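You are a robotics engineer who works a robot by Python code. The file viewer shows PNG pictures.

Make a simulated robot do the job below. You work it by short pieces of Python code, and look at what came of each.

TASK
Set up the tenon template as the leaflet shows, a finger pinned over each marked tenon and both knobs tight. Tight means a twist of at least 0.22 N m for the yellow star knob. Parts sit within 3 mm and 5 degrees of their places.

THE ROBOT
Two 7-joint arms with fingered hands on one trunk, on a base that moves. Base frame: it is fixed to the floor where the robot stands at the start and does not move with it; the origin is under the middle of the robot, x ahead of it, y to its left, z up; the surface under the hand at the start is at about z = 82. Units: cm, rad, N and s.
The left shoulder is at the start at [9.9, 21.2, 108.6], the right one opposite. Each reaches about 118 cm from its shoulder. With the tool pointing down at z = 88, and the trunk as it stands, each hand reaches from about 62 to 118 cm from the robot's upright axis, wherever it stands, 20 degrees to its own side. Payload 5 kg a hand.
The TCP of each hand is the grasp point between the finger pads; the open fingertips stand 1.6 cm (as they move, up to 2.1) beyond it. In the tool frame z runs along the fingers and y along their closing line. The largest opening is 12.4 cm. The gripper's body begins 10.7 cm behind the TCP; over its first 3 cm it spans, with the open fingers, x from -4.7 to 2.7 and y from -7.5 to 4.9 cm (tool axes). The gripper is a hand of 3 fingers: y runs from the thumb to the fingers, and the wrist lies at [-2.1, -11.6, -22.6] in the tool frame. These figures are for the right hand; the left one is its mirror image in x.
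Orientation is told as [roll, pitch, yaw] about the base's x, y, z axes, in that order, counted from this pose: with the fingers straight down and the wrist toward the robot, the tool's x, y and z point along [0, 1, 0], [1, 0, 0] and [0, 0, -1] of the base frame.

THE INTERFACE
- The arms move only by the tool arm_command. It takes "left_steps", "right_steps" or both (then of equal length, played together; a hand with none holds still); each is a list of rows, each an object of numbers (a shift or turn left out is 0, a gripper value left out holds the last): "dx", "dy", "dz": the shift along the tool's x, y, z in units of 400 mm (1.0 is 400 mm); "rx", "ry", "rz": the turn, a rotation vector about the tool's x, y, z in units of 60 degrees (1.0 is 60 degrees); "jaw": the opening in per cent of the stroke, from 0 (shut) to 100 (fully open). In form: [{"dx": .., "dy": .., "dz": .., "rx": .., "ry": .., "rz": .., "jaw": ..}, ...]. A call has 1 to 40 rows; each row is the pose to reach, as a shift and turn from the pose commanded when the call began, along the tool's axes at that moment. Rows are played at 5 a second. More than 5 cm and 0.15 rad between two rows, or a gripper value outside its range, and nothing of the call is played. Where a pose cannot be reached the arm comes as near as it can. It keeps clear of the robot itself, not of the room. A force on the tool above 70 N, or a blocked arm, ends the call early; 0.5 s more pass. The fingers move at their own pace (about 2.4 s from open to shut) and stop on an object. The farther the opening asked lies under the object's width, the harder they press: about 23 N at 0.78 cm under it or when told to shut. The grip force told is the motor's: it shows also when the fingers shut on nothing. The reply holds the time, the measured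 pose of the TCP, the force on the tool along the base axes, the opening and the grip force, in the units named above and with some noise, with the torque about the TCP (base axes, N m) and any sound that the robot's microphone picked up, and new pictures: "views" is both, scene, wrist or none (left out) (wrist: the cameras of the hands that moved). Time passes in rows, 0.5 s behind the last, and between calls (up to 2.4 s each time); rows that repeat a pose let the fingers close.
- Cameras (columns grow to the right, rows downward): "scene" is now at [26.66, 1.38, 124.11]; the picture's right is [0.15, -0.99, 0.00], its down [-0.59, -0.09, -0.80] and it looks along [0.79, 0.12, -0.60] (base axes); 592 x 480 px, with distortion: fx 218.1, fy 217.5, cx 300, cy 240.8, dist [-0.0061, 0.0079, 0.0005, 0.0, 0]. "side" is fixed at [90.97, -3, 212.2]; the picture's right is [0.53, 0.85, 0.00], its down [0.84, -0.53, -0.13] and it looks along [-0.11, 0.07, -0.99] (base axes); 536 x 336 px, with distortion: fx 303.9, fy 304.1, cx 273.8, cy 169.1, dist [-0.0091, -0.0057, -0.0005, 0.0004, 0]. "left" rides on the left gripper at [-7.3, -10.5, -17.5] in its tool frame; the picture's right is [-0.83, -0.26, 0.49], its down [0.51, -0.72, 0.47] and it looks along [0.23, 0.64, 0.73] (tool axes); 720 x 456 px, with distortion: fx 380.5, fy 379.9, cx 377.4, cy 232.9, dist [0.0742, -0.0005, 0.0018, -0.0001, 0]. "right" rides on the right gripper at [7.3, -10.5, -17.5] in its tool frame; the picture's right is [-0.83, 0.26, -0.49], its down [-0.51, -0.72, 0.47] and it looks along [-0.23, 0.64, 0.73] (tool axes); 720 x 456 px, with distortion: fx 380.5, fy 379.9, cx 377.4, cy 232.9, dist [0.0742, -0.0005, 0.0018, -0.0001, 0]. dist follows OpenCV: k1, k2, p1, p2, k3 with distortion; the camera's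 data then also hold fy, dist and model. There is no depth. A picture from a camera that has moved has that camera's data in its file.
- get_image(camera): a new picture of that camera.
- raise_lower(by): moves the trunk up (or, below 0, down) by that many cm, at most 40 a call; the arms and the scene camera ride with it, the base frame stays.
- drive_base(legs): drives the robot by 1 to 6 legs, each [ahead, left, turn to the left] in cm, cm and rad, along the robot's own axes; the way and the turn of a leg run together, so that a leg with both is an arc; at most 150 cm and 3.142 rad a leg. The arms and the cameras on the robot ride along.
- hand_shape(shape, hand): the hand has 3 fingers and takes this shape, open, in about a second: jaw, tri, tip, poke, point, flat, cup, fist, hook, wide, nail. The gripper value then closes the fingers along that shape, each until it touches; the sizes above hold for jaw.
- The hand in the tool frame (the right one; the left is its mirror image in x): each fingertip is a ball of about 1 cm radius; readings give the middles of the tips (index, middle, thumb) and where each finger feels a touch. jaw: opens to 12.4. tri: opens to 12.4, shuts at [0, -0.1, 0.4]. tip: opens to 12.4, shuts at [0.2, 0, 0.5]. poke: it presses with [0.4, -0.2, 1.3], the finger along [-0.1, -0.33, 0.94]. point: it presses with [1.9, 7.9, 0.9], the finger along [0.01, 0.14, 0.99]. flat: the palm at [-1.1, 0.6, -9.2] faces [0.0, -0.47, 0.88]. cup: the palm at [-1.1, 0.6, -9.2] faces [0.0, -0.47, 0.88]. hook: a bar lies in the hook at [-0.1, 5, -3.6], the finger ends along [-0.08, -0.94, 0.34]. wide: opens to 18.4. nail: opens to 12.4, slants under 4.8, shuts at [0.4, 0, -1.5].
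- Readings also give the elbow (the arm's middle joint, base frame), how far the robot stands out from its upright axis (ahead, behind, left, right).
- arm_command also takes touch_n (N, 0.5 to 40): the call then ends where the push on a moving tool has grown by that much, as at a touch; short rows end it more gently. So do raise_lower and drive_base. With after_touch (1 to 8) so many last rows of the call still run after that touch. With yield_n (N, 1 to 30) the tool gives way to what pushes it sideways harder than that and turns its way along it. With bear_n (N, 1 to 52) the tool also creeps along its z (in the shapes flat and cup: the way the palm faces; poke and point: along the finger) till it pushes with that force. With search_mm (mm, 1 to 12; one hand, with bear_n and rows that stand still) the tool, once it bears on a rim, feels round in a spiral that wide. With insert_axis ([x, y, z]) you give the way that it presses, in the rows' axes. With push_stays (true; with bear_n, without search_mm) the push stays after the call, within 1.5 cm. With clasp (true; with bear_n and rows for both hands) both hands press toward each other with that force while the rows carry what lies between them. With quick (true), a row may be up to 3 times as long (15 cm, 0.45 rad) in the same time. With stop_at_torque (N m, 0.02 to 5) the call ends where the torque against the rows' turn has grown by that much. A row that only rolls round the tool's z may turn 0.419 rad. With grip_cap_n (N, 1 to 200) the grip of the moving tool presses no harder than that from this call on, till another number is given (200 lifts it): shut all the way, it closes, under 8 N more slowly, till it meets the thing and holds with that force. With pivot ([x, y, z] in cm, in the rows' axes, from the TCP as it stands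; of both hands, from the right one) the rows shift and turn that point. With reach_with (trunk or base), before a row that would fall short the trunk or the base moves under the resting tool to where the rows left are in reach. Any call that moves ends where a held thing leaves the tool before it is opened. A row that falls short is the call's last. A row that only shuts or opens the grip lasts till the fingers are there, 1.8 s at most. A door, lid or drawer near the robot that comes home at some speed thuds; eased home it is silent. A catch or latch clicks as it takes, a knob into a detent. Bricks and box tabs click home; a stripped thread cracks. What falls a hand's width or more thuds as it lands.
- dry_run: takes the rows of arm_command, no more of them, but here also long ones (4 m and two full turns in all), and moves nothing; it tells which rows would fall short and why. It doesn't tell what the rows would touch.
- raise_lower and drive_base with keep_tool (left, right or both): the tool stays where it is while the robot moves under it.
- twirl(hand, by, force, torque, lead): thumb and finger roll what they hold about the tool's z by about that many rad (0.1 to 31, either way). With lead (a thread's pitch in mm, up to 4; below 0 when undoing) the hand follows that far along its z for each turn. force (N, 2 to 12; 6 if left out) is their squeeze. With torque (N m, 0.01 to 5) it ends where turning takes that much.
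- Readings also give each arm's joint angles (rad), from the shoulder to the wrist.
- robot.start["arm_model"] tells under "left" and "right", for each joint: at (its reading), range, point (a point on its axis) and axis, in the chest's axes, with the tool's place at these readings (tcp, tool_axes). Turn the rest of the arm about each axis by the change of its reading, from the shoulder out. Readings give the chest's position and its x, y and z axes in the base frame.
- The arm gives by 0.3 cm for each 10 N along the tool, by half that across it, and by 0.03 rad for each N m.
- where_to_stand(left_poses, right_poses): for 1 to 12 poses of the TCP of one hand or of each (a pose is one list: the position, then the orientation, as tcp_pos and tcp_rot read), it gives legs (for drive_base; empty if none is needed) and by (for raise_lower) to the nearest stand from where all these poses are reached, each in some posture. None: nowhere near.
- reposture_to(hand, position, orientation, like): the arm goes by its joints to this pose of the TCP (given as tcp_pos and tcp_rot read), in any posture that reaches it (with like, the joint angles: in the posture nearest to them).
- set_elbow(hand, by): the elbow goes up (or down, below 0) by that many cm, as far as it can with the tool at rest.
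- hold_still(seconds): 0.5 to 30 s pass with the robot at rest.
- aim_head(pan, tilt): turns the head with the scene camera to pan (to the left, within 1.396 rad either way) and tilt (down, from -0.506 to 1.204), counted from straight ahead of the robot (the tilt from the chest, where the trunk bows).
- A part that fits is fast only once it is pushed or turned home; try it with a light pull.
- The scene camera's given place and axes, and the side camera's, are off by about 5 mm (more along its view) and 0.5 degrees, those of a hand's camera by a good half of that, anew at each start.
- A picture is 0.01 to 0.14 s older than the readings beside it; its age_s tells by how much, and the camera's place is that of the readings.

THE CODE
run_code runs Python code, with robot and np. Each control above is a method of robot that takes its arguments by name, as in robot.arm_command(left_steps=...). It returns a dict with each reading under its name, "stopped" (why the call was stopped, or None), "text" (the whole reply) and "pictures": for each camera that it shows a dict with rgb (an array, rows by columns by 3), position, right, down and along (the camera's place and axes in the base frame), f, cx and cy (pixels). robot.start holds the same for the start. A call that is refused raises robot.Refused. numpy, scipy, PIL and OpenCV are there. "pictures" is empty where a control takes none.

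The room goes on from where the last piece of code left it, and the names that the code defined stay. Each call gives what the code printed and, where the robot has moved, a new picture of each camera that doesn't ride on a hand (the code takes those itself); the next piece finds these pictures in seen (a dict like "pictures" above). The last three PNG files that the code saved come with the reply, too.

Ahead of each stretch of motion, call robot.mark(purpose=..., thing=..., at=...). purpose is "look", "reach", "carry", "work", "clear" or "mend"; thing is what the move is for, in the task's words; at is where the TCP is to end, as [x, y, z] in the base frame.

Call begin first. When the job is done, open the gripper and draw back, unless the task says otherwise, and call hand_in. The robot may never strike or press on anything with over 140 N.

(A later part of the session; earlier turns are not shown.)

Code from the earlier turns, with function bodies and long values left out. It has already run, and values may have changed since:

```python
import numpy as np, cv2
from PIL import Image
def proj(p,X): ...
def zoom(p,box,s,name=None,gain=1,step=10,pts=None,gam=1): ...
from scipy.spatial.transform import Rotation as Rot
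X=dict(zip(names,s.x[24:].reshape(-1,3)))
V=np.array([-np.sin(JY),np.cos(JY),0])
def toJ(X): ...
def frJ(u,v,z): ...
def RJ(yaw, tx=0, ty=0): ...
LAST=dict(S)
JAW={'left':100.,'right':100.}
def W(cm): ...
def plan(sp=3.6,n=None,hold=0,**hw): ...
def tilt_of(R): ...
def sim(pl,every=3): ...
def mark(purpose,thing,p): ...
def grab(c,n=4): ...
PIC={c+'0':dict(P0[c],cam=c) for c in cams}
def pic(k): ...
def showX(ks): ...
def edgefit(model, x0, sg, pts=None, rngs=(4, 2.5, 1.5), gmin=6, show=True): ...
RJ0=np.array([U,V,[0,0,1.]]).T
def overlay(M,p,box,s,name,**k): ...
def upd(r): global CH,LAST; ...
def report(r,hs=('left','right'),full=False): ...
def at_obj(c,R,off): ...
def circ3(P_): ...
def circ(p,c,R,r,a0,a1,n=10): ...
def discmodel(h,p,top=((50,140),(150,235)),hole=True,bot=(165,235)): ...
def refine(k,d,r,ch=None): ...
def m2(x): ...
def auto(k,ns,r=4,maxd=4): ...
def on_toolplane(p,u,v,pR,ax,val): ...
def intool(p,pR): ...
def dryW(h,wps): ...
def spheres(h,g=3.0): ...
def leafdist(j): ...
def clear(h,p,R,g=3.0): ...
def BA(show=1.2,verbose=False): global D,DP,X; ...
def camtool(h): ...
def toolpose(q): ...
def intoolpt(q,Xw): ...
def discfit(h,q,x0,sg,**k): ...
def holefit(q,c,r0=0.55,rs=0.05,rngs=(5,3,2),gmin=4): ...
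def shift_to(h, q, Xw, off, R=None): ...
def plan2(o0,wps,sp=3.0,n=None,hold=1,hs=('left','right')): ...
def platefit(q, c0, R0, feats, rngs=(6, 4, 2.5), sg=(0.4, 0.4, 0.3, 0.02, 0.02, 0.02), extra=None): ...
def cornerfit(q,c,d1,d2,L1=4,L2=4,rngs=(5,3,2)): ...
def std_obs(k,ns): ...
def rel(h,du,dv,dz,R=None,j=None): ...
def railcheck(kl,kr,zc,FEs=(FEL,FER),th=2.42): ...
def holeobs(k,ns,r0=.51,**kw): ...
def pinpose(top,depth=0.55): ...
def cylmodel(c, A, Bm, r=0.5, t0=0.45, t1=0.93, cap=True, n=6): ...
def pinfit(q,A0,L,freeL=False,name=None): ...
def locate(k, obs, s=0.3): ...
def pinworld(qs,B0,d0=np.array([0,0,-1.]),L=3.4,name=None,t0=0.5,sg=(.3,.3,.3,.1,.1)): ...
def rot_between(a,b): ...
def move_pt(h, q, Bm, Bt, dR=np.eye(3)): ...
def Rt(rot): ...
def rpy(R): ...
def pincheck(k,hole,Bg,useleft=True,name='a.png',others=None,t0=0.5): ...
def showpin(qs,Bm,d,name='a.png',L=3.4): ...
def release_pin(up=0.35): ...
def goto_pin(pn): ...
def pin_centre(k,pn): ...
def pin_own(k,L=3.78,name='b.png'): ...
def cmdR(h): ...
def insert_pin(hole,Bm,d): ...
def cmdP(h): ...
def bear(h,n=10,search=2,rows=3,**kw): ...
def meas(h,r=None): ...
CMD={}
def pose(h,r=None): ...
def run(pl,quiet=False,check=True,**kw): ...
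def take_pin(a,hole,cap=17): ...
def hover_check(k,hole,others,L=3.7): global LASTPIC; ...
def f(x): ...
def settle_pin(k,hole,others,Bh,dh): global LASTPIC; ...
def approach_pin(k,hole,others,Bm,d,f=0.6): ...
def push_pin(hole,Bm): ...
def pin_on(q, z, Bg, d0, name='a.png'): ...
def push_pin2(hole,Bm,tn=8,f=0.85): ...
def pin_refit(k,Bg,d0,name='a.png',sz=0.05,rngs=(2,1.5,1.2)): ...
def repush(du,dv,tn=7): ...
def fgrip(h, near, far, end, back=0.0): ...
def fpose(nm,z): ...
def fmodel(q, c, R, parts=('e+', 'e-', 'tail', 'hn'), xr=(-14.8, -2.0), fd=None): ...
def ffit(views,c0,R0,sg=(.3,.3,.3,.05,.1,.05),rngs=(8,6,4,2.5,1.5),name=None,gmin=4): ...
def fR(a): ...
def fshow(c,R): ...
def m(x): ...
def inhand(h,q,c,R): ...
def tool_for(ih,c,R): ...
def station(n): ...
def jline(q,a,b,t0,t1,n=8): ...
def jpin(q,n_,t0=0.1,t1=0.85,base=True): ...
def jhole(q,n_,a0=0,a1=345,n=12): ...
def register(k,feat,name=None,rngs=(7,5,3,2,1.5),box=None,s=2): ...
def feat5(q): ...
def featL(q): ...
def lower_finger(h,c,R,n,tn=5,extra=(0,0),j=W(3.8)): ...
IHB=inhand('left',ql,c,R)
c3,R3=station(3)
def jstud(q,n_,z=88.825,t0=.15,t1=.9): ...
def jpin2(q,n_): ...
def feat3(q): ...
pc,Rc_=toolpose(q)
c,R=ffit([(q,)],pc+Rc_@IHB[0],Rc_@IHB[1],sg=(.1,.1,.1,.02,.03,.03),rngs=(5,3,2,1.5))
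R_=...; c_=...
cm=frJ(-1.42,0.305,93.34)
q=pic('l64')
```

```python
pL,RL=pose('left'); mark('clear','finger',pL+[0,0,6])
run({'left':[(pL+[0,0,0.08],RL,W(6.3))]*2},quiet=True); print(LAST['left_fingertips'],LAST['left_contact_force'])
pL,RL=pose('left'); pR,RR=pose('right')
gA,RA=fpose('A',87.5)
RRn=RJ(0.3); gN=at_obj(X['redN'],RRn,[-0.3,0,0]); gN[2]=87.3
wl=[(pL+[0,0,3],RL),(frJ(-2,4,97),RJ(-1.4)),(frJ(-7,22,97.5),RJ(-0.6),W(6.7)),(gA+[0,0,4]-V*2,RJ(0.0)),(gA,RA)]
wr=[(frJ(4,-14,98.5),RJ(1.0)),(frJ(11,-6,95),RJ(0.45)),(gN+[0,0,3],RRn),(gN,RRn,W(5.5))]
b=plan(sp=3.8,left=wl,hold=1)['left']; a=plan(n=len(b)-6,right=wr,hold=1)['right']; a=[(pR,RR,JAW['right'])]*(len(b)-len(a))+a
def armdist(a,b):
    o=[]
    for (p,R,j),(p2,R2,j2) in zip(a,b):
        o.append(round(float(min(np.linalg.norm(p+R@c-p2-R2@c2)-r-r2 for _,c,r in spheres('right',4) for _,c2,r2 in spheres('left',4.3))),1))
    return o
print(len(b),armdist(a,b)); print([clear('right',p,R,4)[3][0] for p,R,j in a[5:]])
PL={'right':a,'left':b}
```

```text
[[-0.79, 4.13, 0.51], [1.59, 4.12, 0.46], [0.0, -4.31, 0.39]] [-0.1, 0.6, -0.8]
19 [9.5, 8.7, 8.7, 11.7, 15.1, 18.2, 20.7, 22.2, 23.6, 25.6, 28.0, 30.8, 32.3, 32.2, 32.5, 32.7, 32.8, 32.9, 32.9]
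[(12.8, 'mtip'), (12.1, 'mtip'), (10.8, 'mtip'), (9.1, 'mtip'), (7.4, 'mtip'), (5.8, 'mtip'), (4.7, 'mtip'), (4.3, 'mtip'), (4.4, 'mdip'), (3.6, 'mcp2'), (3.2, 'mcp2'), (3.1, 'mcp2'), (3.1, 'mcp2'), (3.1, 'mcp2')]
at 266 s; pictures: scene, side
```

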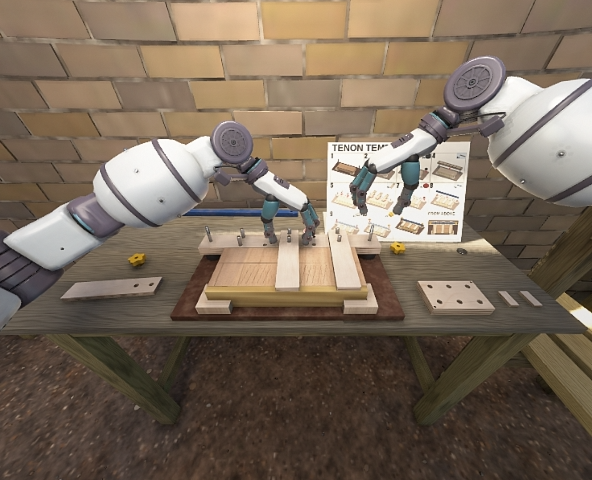

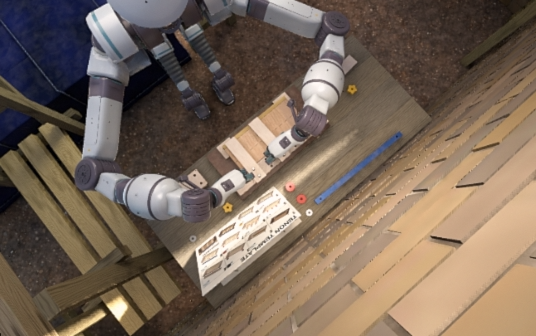

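```python
mark('reach','finger',np.r_[gA[:2],83.6]); run(PL)
PIC['r66']=grab('right'); PIC['l66']=grab('left')
q=pic('l66'); cA,RAp=ffit([(q,('e+','e-','hn','hf','end'),(-3,4.5))],X['fA2'],fR(X['fA1']-X['fA2']),sg=(.3,.3,.02,.002,.002,.04),name='a.png'); fshow(cA,RAp)
def dmodel(q,c,R,ro=2.0,ri=0.46,t=1.2,top=(0,345),bot=None):
    o=[circ(q,c,R,ro,*np.radians(top),16),circ(q,c,R,ri,0,2*np.pi*11/12,12)]
    if bot: o.append(circ(q,c-R[:,2]*t,R,ro,*np.radians(bot),8))
    return o
def facing(q,c):
    a=q['position']-c; return fR(a)
q=pic('r66'); Rf=facing(q,X['redN'])
m=lambda x:dmodel(q,X['redN']+[x[0],x[1],0],Rf,x[2],x[3],x[4],top=(60,300),bot=(-50,50))
x=edgefit(m,[0,0,2,.46,1.15],[.4,.4,.1,.05,.1],rngs=(7,5,3,2)); print(x); uv=proj(q,X['redN']); overlay(m(x),q,np.r_[uv-70,uv+70],6,'b.png'); cN=X['redN']+[x[0],x[1],0]; print(toJ(cN))
```

```text
right J [13.29 -5.14 87.41] yaw,tx,ty [0.299 0.001 0.002] F [0.7, 0.1, 0.3] T [-0.01, 0.01, 0.0] gap 5.45 grip 0.0
   q [2.086, 0.407, -1.386, 1.543, 1.047, -1.204, 0.724] elbJ [-25. -45. 104.] tips [[0.89, 3.74, 0.44], [-1.49, 3.68, 0.43], [-0.05, -3.78, 0.49]] touch None
left J [-10.57  38.01  87.54] yaw,tx,ty [ 0.096  0.003 -0.002] F [-0.4, -1.1, 0.4] T [0.02, -0.02, -0.02] gap 6.6 grip 0.1
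   q [1.737, 1.717, -1.112, 2.313, 1.098, -1.124, 0.981] elbJ [-57.  67. 112.] tips [[-0.74, 4.28, 0.57], [1.51, 4.26, 0.47], [0.0, -4.51, 0.37]] touch None
t 269.9
res [('le', 0.01), ('le', -0.17), ('le', 0.39), ('le', 0.31), ('le', 0.32)]
hole [-10.554  38.091  83.234] axis [ 0.091 -0.996  0.   ] normal [0. 0. 1.]
res [('ri', -0.09), ('ri', 0.1), ('ri', 0.16)]
[-0.026 -0.012  1.981  0.462  1.032]
[13.489 -5.478 83.127]
at 270 s; pictures: scene, side, a.png, b.png
```

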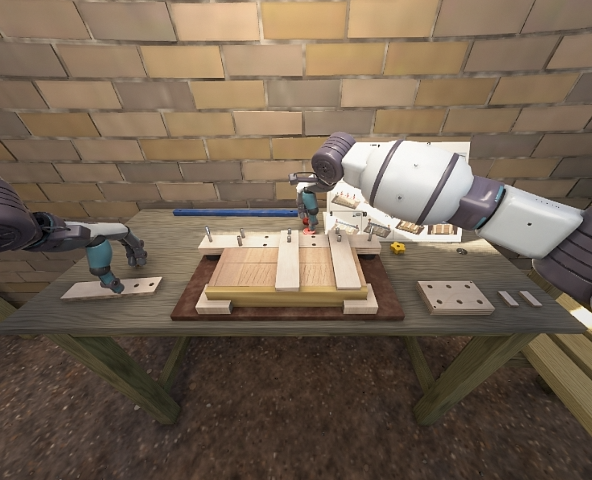

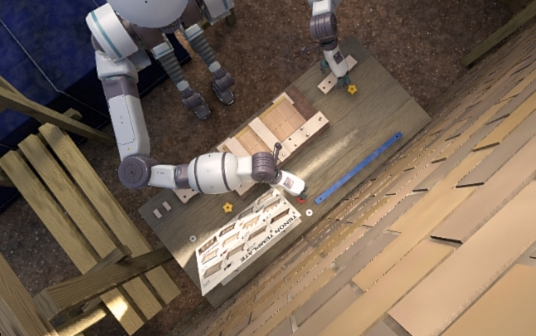

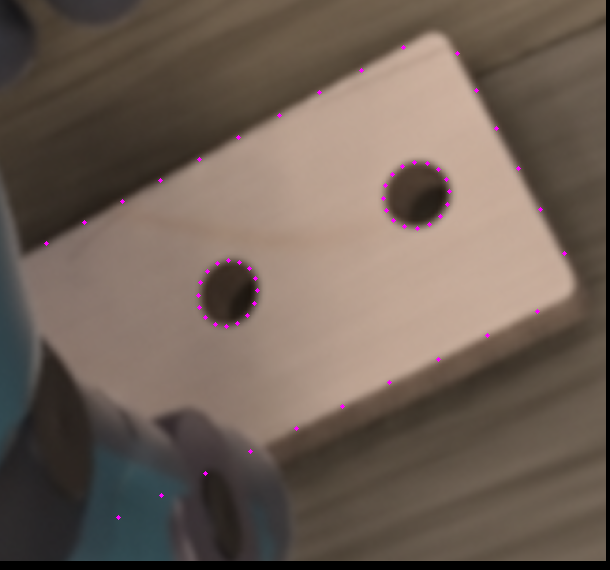

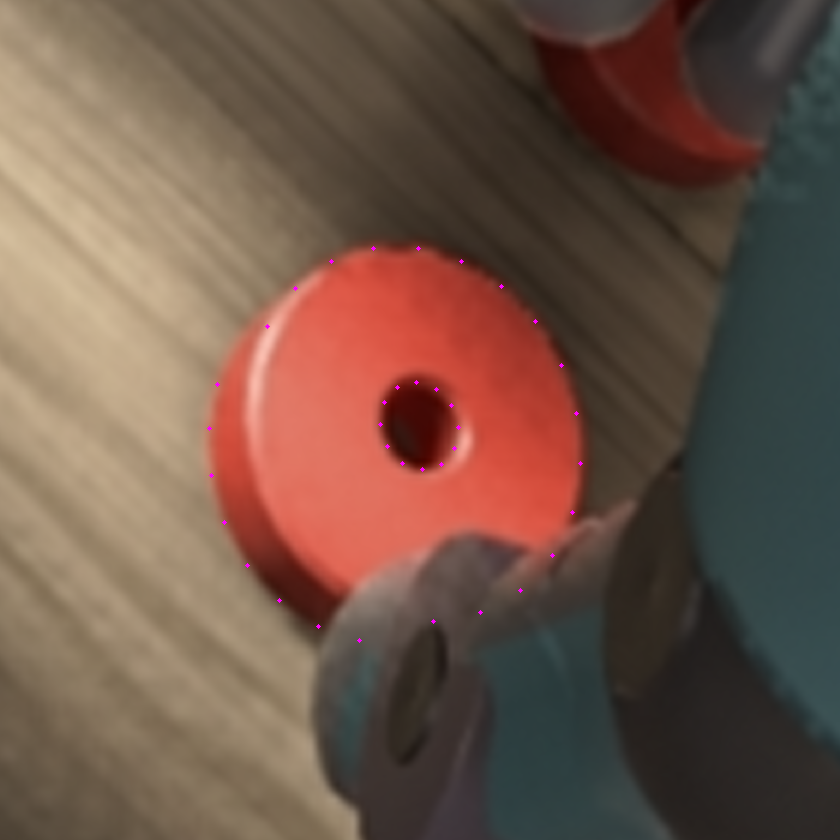

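```python
pr=shift_to('right',pic('r66'),cN,[-0.3,0.05,0.6]); plf=shift_to('left',pic('l66'),cA,[0.0,-0.08,0.55])
p0,R0=pose('right'); p1,R1=pose('left'); tr=np.r_[pr[0][:2],83.72]; tl=np.r_[plf[0][:2],83.72]; print(toJ(tr),toJ(tl))
pl={'right':[],'left':[]}
for s in (0.08,0.25,0.5,0.73,0.9,0.98,1):
    pl['right'].append((p0+(tr-p0)*s,R0,W(5.3))); pl['left'].append((p1+(tl-p1)*s,R1,W(6.6)))
run(pl,touch_n=6,quiet=True)
def settle_grip(n=4,f=3,**hj):
    r=upd(robot.arm_command(**{h+'_steps':[{}]*n+[{'jaw':j}]*2 for h,j in hj.items()},bear_n=f))
    for h,j in hj.items(): CMD.pop(h,None); JAW[h]=j
    report(dict(LAST,**r),list(hj))
settle_grip(left=W(3.7),right=W(2.8))
PIC['r67']=grab('right'); PIC['l67']=grab('left')
Image.fromarray(np.hstack([zoom(PIC['l67'],(280,220,500,400),3.5,None,step=0,gain=1.2),zoom(PIC['r67'],(260,220,480,400),3.5,None,step=0,gain=1.2)])).save('a.png')
```

```text
[13.495 -5.295 83.72 ] [-10.392  38.253  83.72 ]
left J [-10.43  38.12  83.73] yaw,tx,ty [ 0.094  0.    -0.001] F [-0.14, -0.1, 2.54] T [-0.05, -0.06, 0.03] gap 4.62 grip 21.2
   q [1.681, 1.712, -1.161, 2.309, 1.005, -1.052, 1.031] elbJ [-56.  67. 111.] tips [[-0.79, 3.23, 0.52], [1.48, 3.14, 0.58], [-0.01, -3.57, 0.37]] touch [[-1.21, 3.12, 1.42], [1.64, 2.31, 0.42], [-0.25, -3.13, 0.83]]
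right J [13.33 -5.33 83.5 ] yaw,tx,ty [ 0.298 -0.     0.001] F [0.0, -0.08, 2.28] T [-0.01, -0.07, 0.01] gap 3.71 grip 23.0
   q [2.037, 0.408, -1.396, 1.539, 1.004, -1.171, 0.73] elbJ [-25. -45. 102.] tips [[0.86, 2.56, 0.34], [-1.56, 2.69, 0.39], [0.1, -2.33, 0.21]] touch [[0.58, 1.93, 0.63], [-1.11, 2.11, 0.5], [0.08, -1.71, 0.46]]
t 273.8
at 274 s; pictures: scene, side, a.png
```

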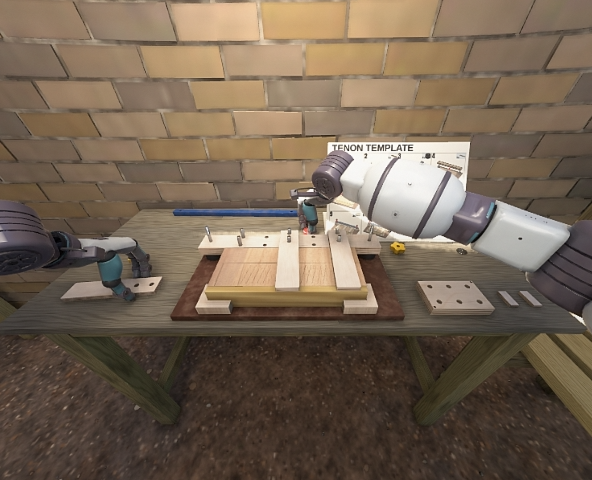

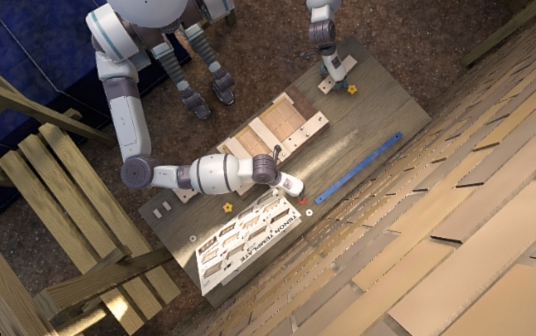

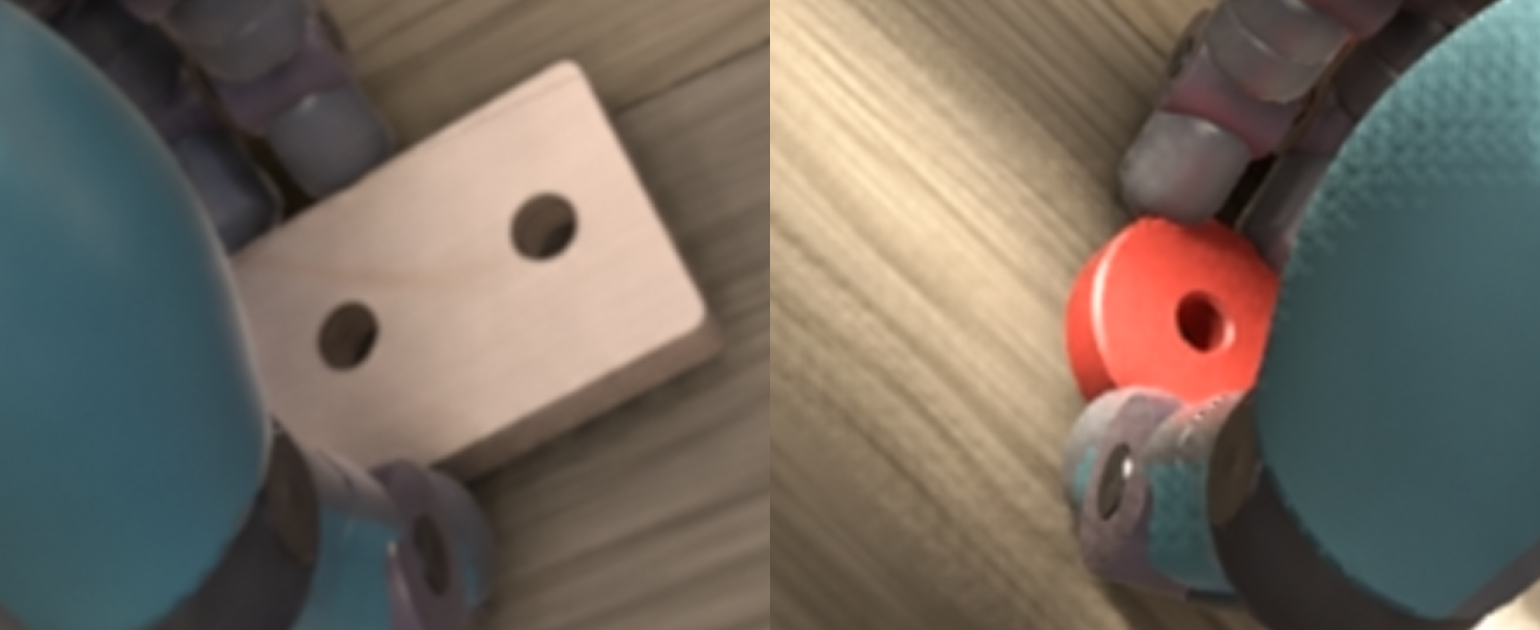

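```python
q=pic('l67'); c,R=ffit([(q,('e+','e-','hn','hf','end'),(0.8,4.5))],cA,RAp,sg=(.3,.3,.05,.005,.005,.04)); fshow(c,R)
R=R@Rot.from_rotvec([0,-0.04,0]).as_matrix(); IHA=inhand('left',q,c,R); print(IHA)
c1,R1=station(1); ph,Rh=tool_for(IHA,c1+[0,0,2.75+1.2+0.75],R1); print(toJ(ph),tilt_of(Rh))
pL,RL=pose('left'); pR,RR=pose('right')
wl=[(pL+[0,0,4.5],RJ(0.13)),(frJ(-8.5,32,95),RJ(0.6)),(frJ(-4,21,97.6),RJ(1.25)),(ph+[0,0,2.4]+V*.8,Rh),(ph+[0,0,.8],Rh),(ph,Rh)]
RS=RJ(0.3); hs=at_obj(X['studRt']+[0,0,1.15+0.6],RS,[-0.2,0.2,0.45])
wr=[(pR+[0,0,4.5],RR),(frJ(10.5,-7,95),RS),(frJ(3,-17,98.2),RS),(hs+[0,0,1],RS),(hs,RS)]
b=plan(sp=3.3,left=wl,hold=2)['left']; a=plan(n=len(b)-2,right=wr,hold=2)['right']
a=[(pR+[0,0,z],RR,JAW['right']) for z in(.1,.3)]+a; b=[(pL+[0,0,z],RL,JAW['left']) for z in(.1,.3)]+b
print(len(b),armdist(a,b)); print([clear('right',p,R,3)[3][0][0] for p,R,j in a]); print([round(p[2],1) for p,R,j in a[:5]],[round(p[2],1) for p,R,j in b[:5]])
PL={'right':a,'left':b}; sim({'left':b})
```

```text
res [('le', 0.15), ('le', -0.14), ('le', 0.35), ('le', 0.24), ('le', 0.29)]
hole [-10.444  38.172  83.169] axis [ 0.098 -0.995  0.002] normal [-0.002  0.002  1.   ]
(array([ 0.081, -0.023,  0.421]), array([[-0.999,  0.004,  0.041],
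       [ 0.004,  1.   , -0.   ],
       [-0.041,  0.   , -0.999]]))
[-1.485 13.189 93.942] [1.571 0.    0.041]
23 [33.0, 33.0, 33.0, 32.9, 32.5, 30.3, 27.3, 24.3, 21.4, 19.0, 17.3, 16.3, 15.8, 15.6, 14.0, 13.1, 12.9, 12.9, 12.6, 12.4, 12.4, 12.4, 12.4]
[3.1, 3.1, 3.1, 3.1, 3.1, 3.1, 3.3, 3.3, 2.9, 2.7, 3.1, 4.0, 5.2, 6.4, 7.5, 8.5, 9.4, 10.0, 10.1, 9.7, 9.6, 9.6, 9.6]
[np.float64(83.6), np.float64(83.8), np.float64(83.8), np.float64(84.9), np.float64(86.6)] [np.float64(83.6), np.float64(83.8), np.float64(84.0), np.float64(85.6), np.float64(88.2)]
left 0 [-10.  38.  84.] e0.000 [ 1.68  1.71 -1.16  2.31  1.   -1.05  1.03] elb [-56.  67. 112.] wr [-22.  39. 106.]
left 3 [-10.  38.  86.] e0.000 [ 1.7   1.72 -1.13  2.31  1.05 -1.09  1.02] elb [-57.  67. 112.] wr [-22.  39. 108.]
left 6 [-10.  36.  93.] e0.000 [ 1.79  1.59 -0.99  2.34  1.08 -1.47  1.24] elb [-51.  66. 110.] wr [-21.  34. 115.]
left 9 [-8. 31. 96.] e0.000 [ 1.87  1.32 -0.97  2.31  1.03 -1.93  1.6 ] elb [-40.  62. 106.] wr [-18.  25. 118.]
left 12 [-6. 25. 97.] e0.000 [ 2.53  1.11 -1.69  2.19  1.24 -2.    2.1 ] elb [-32.  57. 116.] wr [-14.  17. 120.]
left 15 [-3. 19. 98.] e0.000 [ 2.7   0.86 -1.94  2.01  1.51 -2.    2.51] elb [-26.  48. 124.] wr [ -8.   8. 120.]
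left 18 [-1. 13. 95.] e0.000 [ 2.69  0.67 -2.01  1.84  1.7  -1.97  2.73] elb [-22.  41. 126.] wr [ -3.   2. 118.]
left 21 [-1. 13. 94.] e0.000 [ 2.7   0.66 -2.06  1.85  1.7  -1.93  2.74] elb [-22.  40. 126.] wr [ -3.   2. 117.]
left 22 [-1. 13. 94.] e0.000 [ 2.7   0.66 -2.07  1.85  1.71 -1.93  2.74] elb [-22.  40. 127.] wr [ -3.   2. 117.]
at 274 s; pictures: scene, side
```

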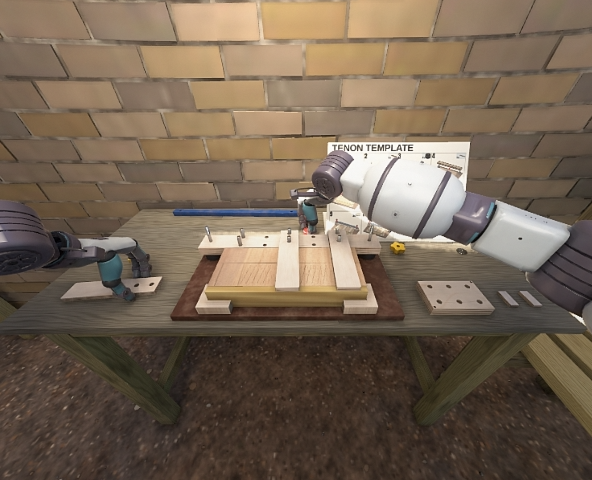

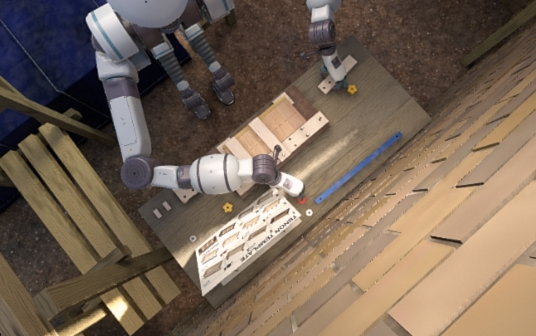

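```python
mark('carry','finger',ph-[0,0,3.5]); run(PL)
PIC['r68']=grab('right'); PIC['l68']=grab('left'); PIC['s68']=grab('scene',8)
Image.fromarray(np.hstack([zoom(PIC[k],(0,0,720,456),1.1,None,step=0,gain=1.1) for k in('l68','r68')])).save('a.png')
```

```text
right J [  0.1  -21.12  95.72] yaw,tx,ty [ 0.301 -0.     0.002] F [0.0, 0.4, -0.32] T [-0.01, 0.01, 0.01] gap 3.04 grip 6.6
   q [2.122, 0.82, -1.271, 1.948, 1.211, -1.309, 0.684] elbJ [-37. -60. 107.] tips [[0.86, 2.41, 0.42], [-1.58, 2.55, 0.51], [0.04, -2.63, 0.41]] touch [[0.46, 1.85, 0.59], [-1.12, 2.02, 0.56], [0.06, -1.77, 0.71]]
left J [-1.53 13.27 93.94] yaw,tx,ty [1.57  0.    0.042] F [-0.05, 0.09, -0.86] T [0.02, -0.04, 0.02] gap 4.26 grip 17.9
   q [2.667, 0.668, -2.019, 1.847, 1.686, -1.958, 2.742] elbJ [-22.  41. 125.] tips [[-0.87, 3.06, 0.47], [1.56, 2.96, 0.51], [-0.16, -3.49, 0.41]] touch [[-0.87, 2.35, 0.44], [1.53, 2.26, 0.49], [-0.08, -2.76, 0.53]]
t 279.1
at 279 s; pictures: scene, side, a.png
```

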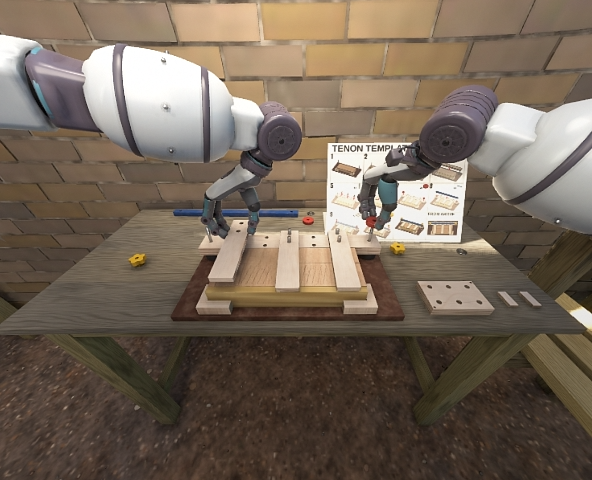

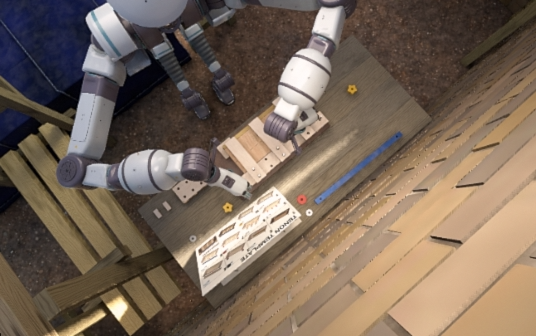

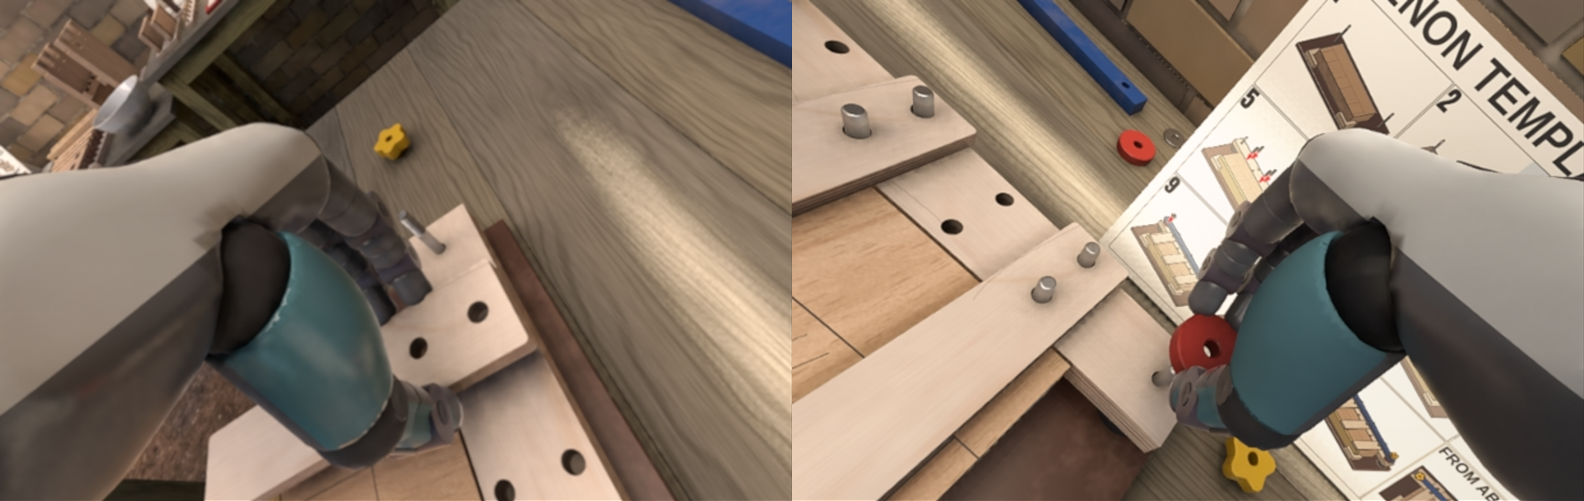

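```python
register('l68',lambda q:[jhole(q,'h2n'),jhole(q,'h2f')]+jstud(q,'studLt',t0=.1,t1=.9)+[jline(q,'baseFR','baseFL',.72,.99,8)],'a.png')
q=pic('l68'); pc,Rc_=toolpose(q); print('e',RJ0.T@(pc-pose('left')[0]))
c,R=ffit([(q,('e+','e-','hn','hf','end'),(1.5,4.5)),(q,('e-',),(-14,-8))],pc+Rc_@IHA[0],Rc_@IHA[1],sg=(.15,.15,.15,.02,.03,.03),rngs=(5,3,2,1.5),name='b.png'); fshow(c,R); print(inhand('left',q,c,R)[0]); print(toJ(c1),RJ0.T@R1[:,0])
holeobs('s68',['h2f','h4n','h4f'])
c_,R_=ffit([(pic('s68'),('e+','e-','tail','hn','hf')),(q,('e+','e-','hn','hf','end'),(1.5,4.5))],c,R,sg=(.15,.15,.15,.01,.02,.02),rngs=(3,2,1.5),name='c.png'); fshow(c_,R_)
```

```text
res [('le', -0.15), ('le', -0.1), ('le', -0.35), ('le', 0.04), ('le', -0.16)]
l68 [ 0.03 -0.09  0.05] [ 0.6 -1.   5.5]
e [-0.013 -0.127 -0.106]
res [('le', -0.01), ('le', -0.13), ('le', 0.17), ('le', 0.27), ('le', 0.21), ('le', -0.02)]
hole [-1.607 13.076 93.278] axis [1.    0.003 0.019] normal [-0.019 -0.013  1.   ]
[0.083 0.014 0.562]
[-1.583 13.165 88.825] [1.    0.004 0.   ]
s68 {'h2f': [0.1, -0.2], 'h4n': [-0.1, -0.1], 'h4f': [0.0, -0.3]}
res [('sc', -0.12), ('sc', -0.08), ('sc', -0.11), ('sc', 0.16), ('sc', 0.22), ('le', 0.06), ('le', -0.04), ('le', 0.57), ('le', 0.29), ('le', 0.29)]
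hole [-1.562 12.98  93.44 ] axis [1.    0.006 0.02 ] normal [-0.02  -0.007  1.   ]
at 279 s; pictures: a.png, b.png, c.png
```

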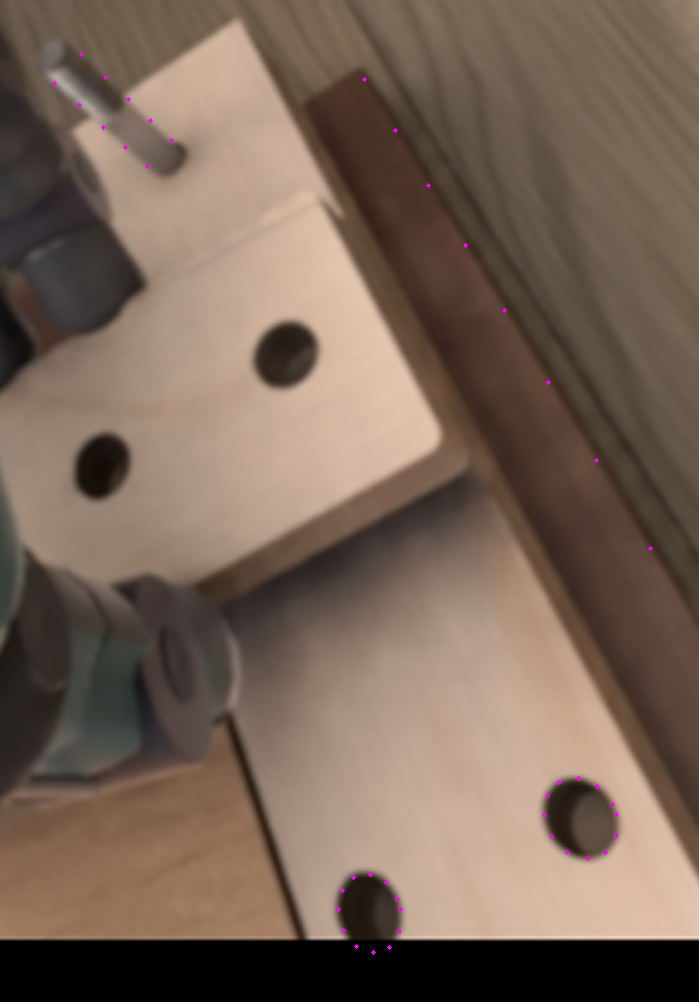

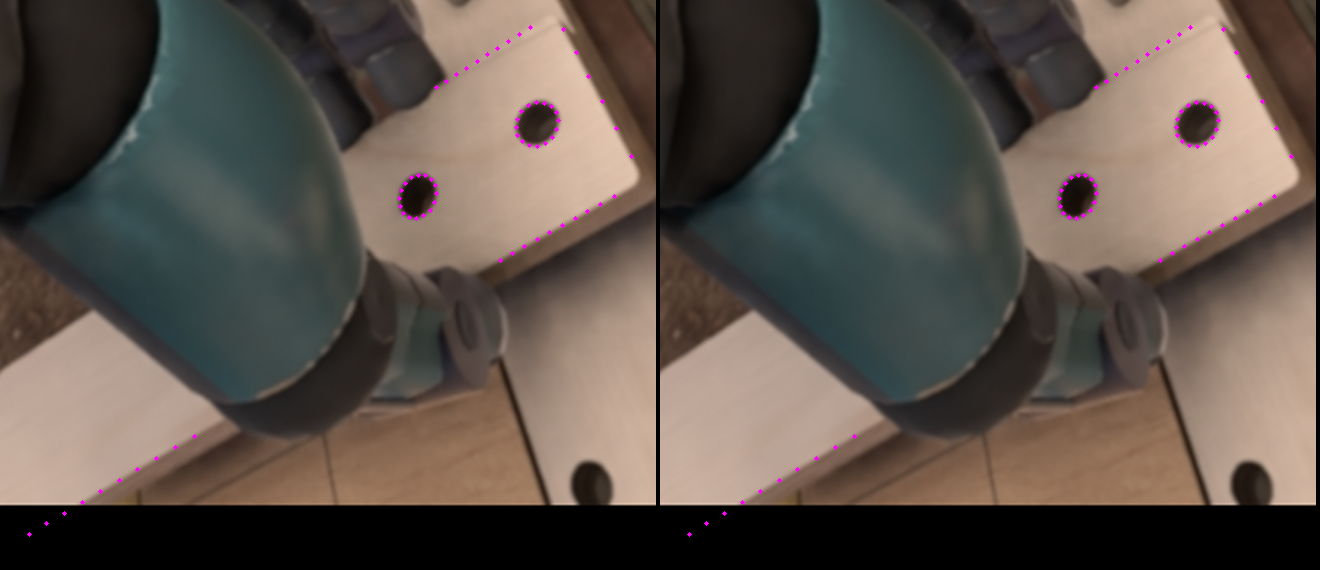

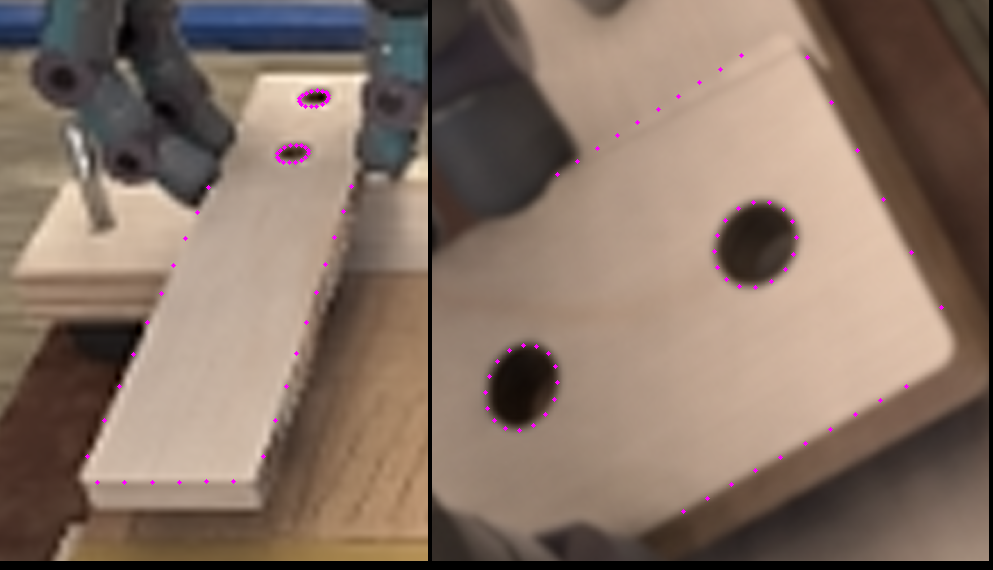

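```python
dep=lower_finger('left',frJ(-1.58,13.02,93.38),R_,1,j=W(3.7))
PIC['l69']=grab('left'); zoom(PIC['l69'],(240,150,600,456),2.6,'a.png',step=0,gain=1.1)
```

```text
STOPPED: stopped in row 14 (left hand): the force on the tool changed by as much as was asked; the commanded pose now lies on the row's line, as far along as the tool got
left J [-1.5  13.32 90.38] yaw,tx,ty [1.572 0.005 0.058] F [-0.8, 0.8, 1.0] T [0.01, -0.03, -0.01] gap 4.26 grip 16.9
   q [2.616, 0.672, -2.026, 1.845, 1.658, -1.932, 2.749] elbJ [-21.  41. 123.] tips [[-0.87, 3.06, 0.47], [1.56, 2.96, 0.51], [-0.03, -3.45, 0.36]] touch [[-0.93, 2.42, 0.62], [1.62, 2.33, 0.52], [-0.01, -2.65, 0.49]]
t 282.7
gap 0.60 need [-0.003  0.145] depth 2.96
at 283 s; pictures: scene, side, a.png
```

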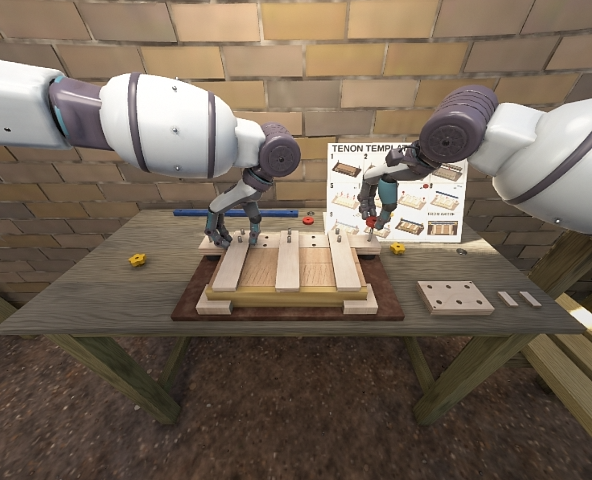

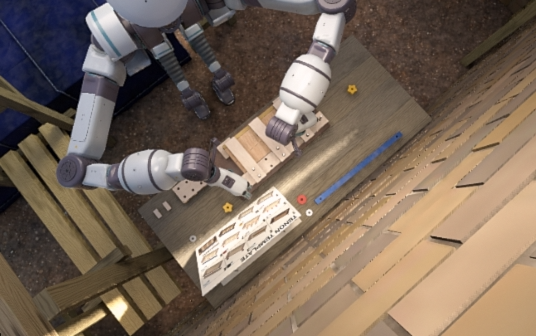

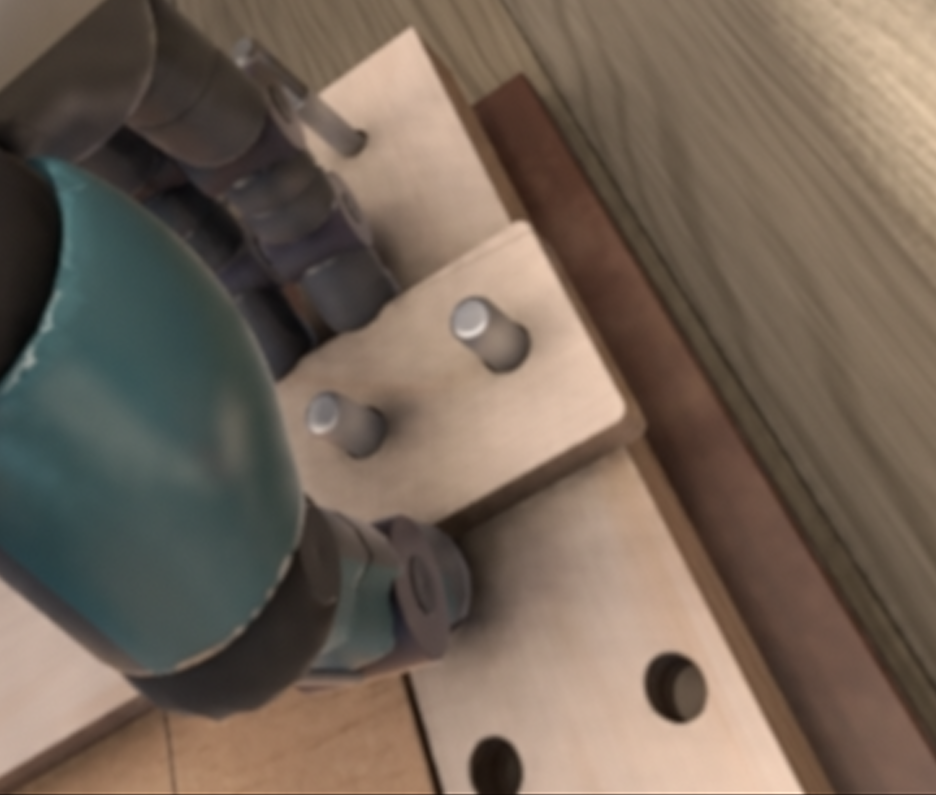

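```python
pL,RL=pose('left'); mark('clear','finger',pL+[0,0,6])
run({'left':[(pL+[0,0,0.1],RL,W(6.0))]*2},quiet=True); print(LAST['left_fingertips'],LAST['left_contact_force'],LAST['left_touch'])
PIC['r70']=grab('right'); PIC['s70']=grab('scene',8)
def studbase(q,n_,z=88.825,r=0.45):
    b=np.r_[X[n_][:2],z]; return circ(q,b,facing(q,b),r,np.radians(-70),np.radians(70),7)
def featR(q): return [jhole(q,'h4n'),jhole(q,'h4f'),jhole(q,'h2n')]+jpin2(q,'h5n')+jpin2(q,'h5f')+[studbase(q,'studRt')]
register('r70',featR,'a.png')
q=pic('r70'); pc,Rc_=toolpose(q); print('e',RJ0.T@(pc-pose('right')[0]),toJ(pc))
def dfit(views,c0,ro=1.98,ri=0.462,t=1.03,sg=(.2,.2,.1,.05,.05),name=None,rngs=(6,4,3,2),R0=np.eye(3)):
    def m(x):
        o=[]; c=c0+x[:3]; Rr=Rot.from_rotvec([x[3],x[4],0]).as_matrix()@R0
        for q,tops,bot in views:
            Rf=Rr@facing(q,c0)
            for tp in tops: o.append(circ(q,c,Rf,ro,*np.radians(tp),8))
            o.append(circ(q,c,Rf,ri,0,2*np.pi*11/12,12))
            if bot: o.append(circ(q,c-Rf[:,2]*t,Rf,ro,*np.radians(bot),8))
        return o
    x=edgefit(m,np.zeros(5),sg,rngs=rngs,gmin=3); c=c0+x[:3]; Rr=Rot.from_rotvec([x[3],x[4],0]).as_matrix()@R0
    if name:
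        ims=[]
        for q,_,_ in views:
            uv=np.round(proj(q,c)); w={'right':55,'left':55,'scene':16,'side':12}[q['cam']]
            ims.append(zoom(q,np.r_[uv-w,uv+w],330/w,None,step=0,gain=1.3,pts=np.vstack([proj(q,Xs) for q_,Xs,ds in m(x) if q_ is q])))
        Image.fromarray(np.hstack(ims)).save(name)
    print('disc',toJ(c),'normal',RJ0.T@Rr[:,2]); return c,Rr
c,Rr=dfit([(q,[(-130,-65)],(-60,-10))],pc+Rc_@np.array([-0.2,0.2,0.55]),name='b.png'); print(Rc_.T@(c-pc),toJ(X['studRt']))
```

```text
[[-0.89, 3.2, 0.49], [1.56, 3.22, 0.53], [-0.04, -3.71, 0.37]] [-0.5, 0.4, 1.1] [[-1.17, 2.9, 1.11], None, None]
res [('ri', 0.05), ('ri', 0.05), ('ri', -0.25), ('ri', 0.65), ('ri', 0.15), ('ri', -0.37), ('ri', 0.02), ('ri', 0.05), ('ri', -0.16), ('ri', -0.53)]
r70 [-0.1  -0.07 -0.08] [ 0.5  2.4 -2.1]
e [0.053 0.034 0.035] [  0.139 -21.138  95.743]
res [('ri', -0.11), ('ri', 0.05), ('ri', 0.17)]
disc [  0.424 -21.465  95.165] normal [0.108 0.077 0.991]
[-0.395  0.176  0.579] [  0.337 -21.304  93.508]
at 284 s; pictures: scene, side, a.png, b.png
```

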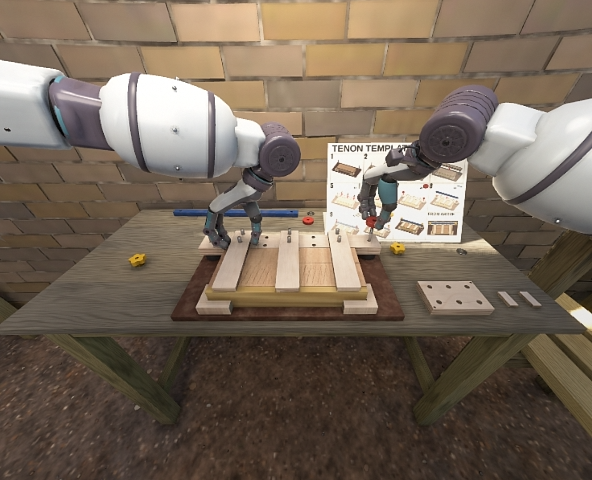

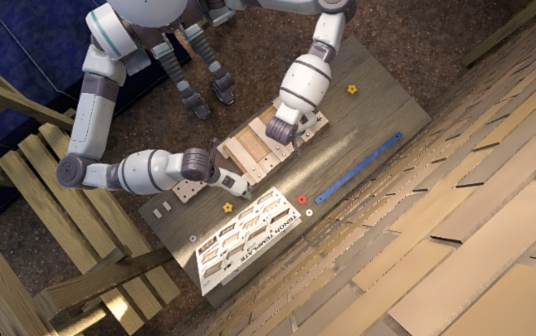

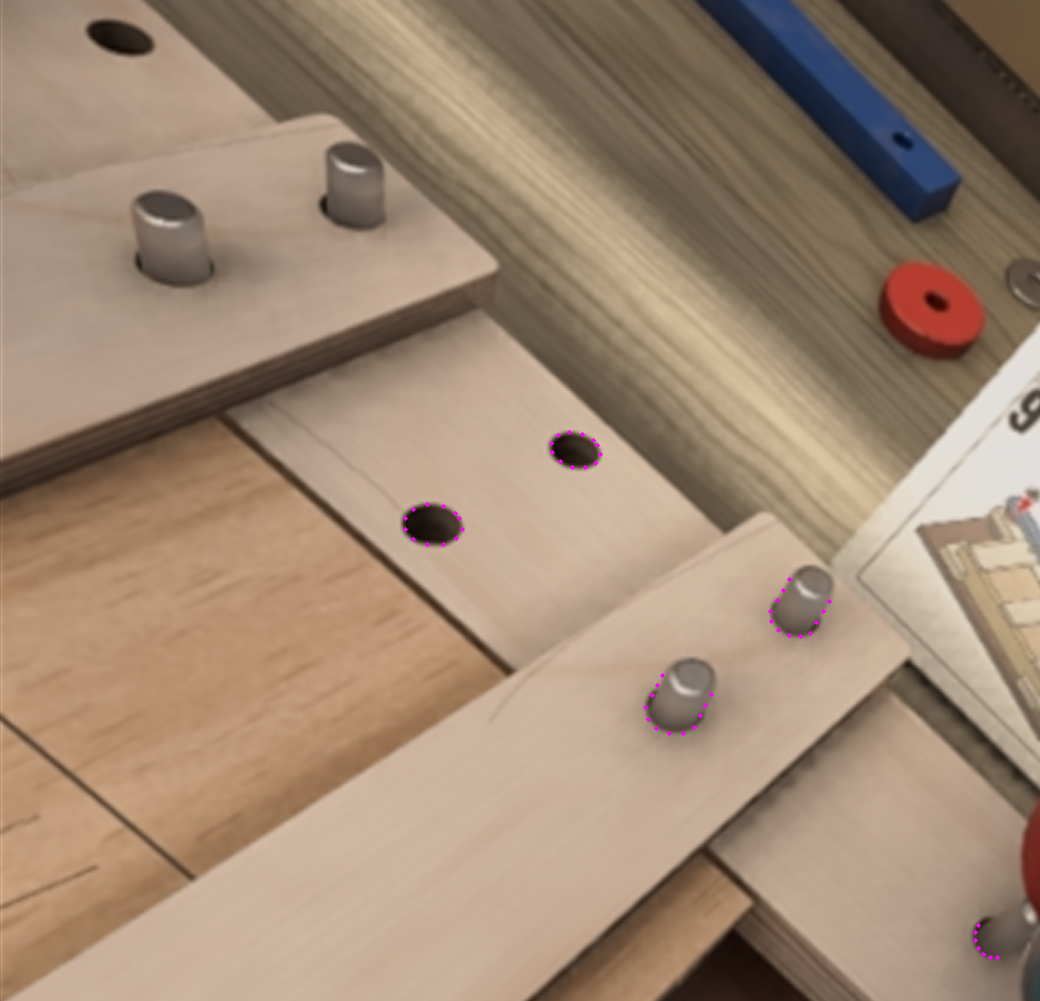

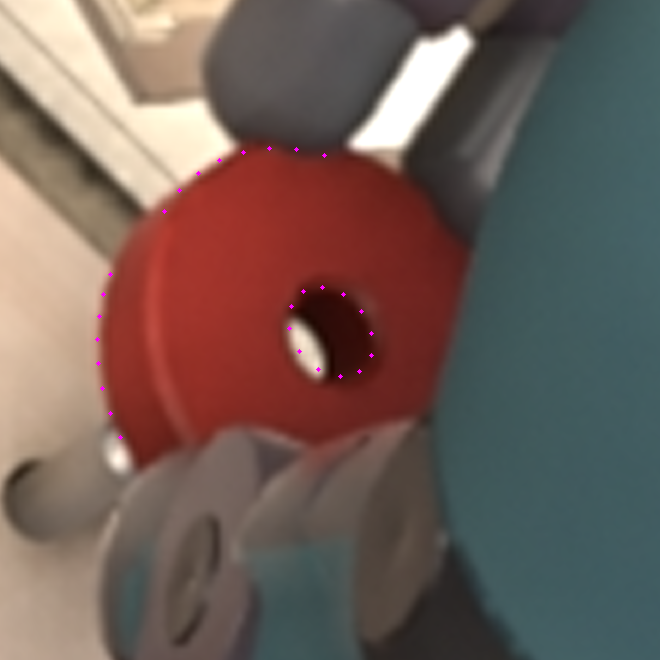

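```python
R0=Rot.from_rotvec(Rc_[:,0]*(-0.035)).as_matrix(); print(RJ0.T@R0[:,2])
c,Rr=dfit([(q,[(-88,-70)],(-60,-10))],pc+Rc_@np.array([-0.35,0.18,0.58]),name='b.png',R0=R0,sg=(.2,.2,.05,.015,.015),rngs=(3,2,1.5)); print(Rc_.T@(c-pc),'bottom',toJ(c-1.1*Rr[:,2]),toJ(X['studRt']))
uv=proj(pic('s70'),c); zoom(PIC['s70'],np.r_[uv-20,uv+22],16,'a.png',step=0,pts=np.vstack([proj(pic('s70'),circ(q,c-1.1*Rr[:,2],Rr,2,0,6.28,24)[1]),proj(pic('s70'),np.array([X['studRt'],np.r_[X['studRt'][:2],88.83]]))]))
```

```text
[-0.033 -0.01   0.999]
res [('ri', -0.05), ('ri', 0.08), ('ri', 0.23)]
disc [  0.421 -21.482  95.144] normal [-0.033 -0.004  0.999]
[-0.41   0.168  0.599] bottom [  0.458 -21.477  94.045] [  0.337 -21.304  93.508]
at 284 s; pictures: b.png, a.png
```

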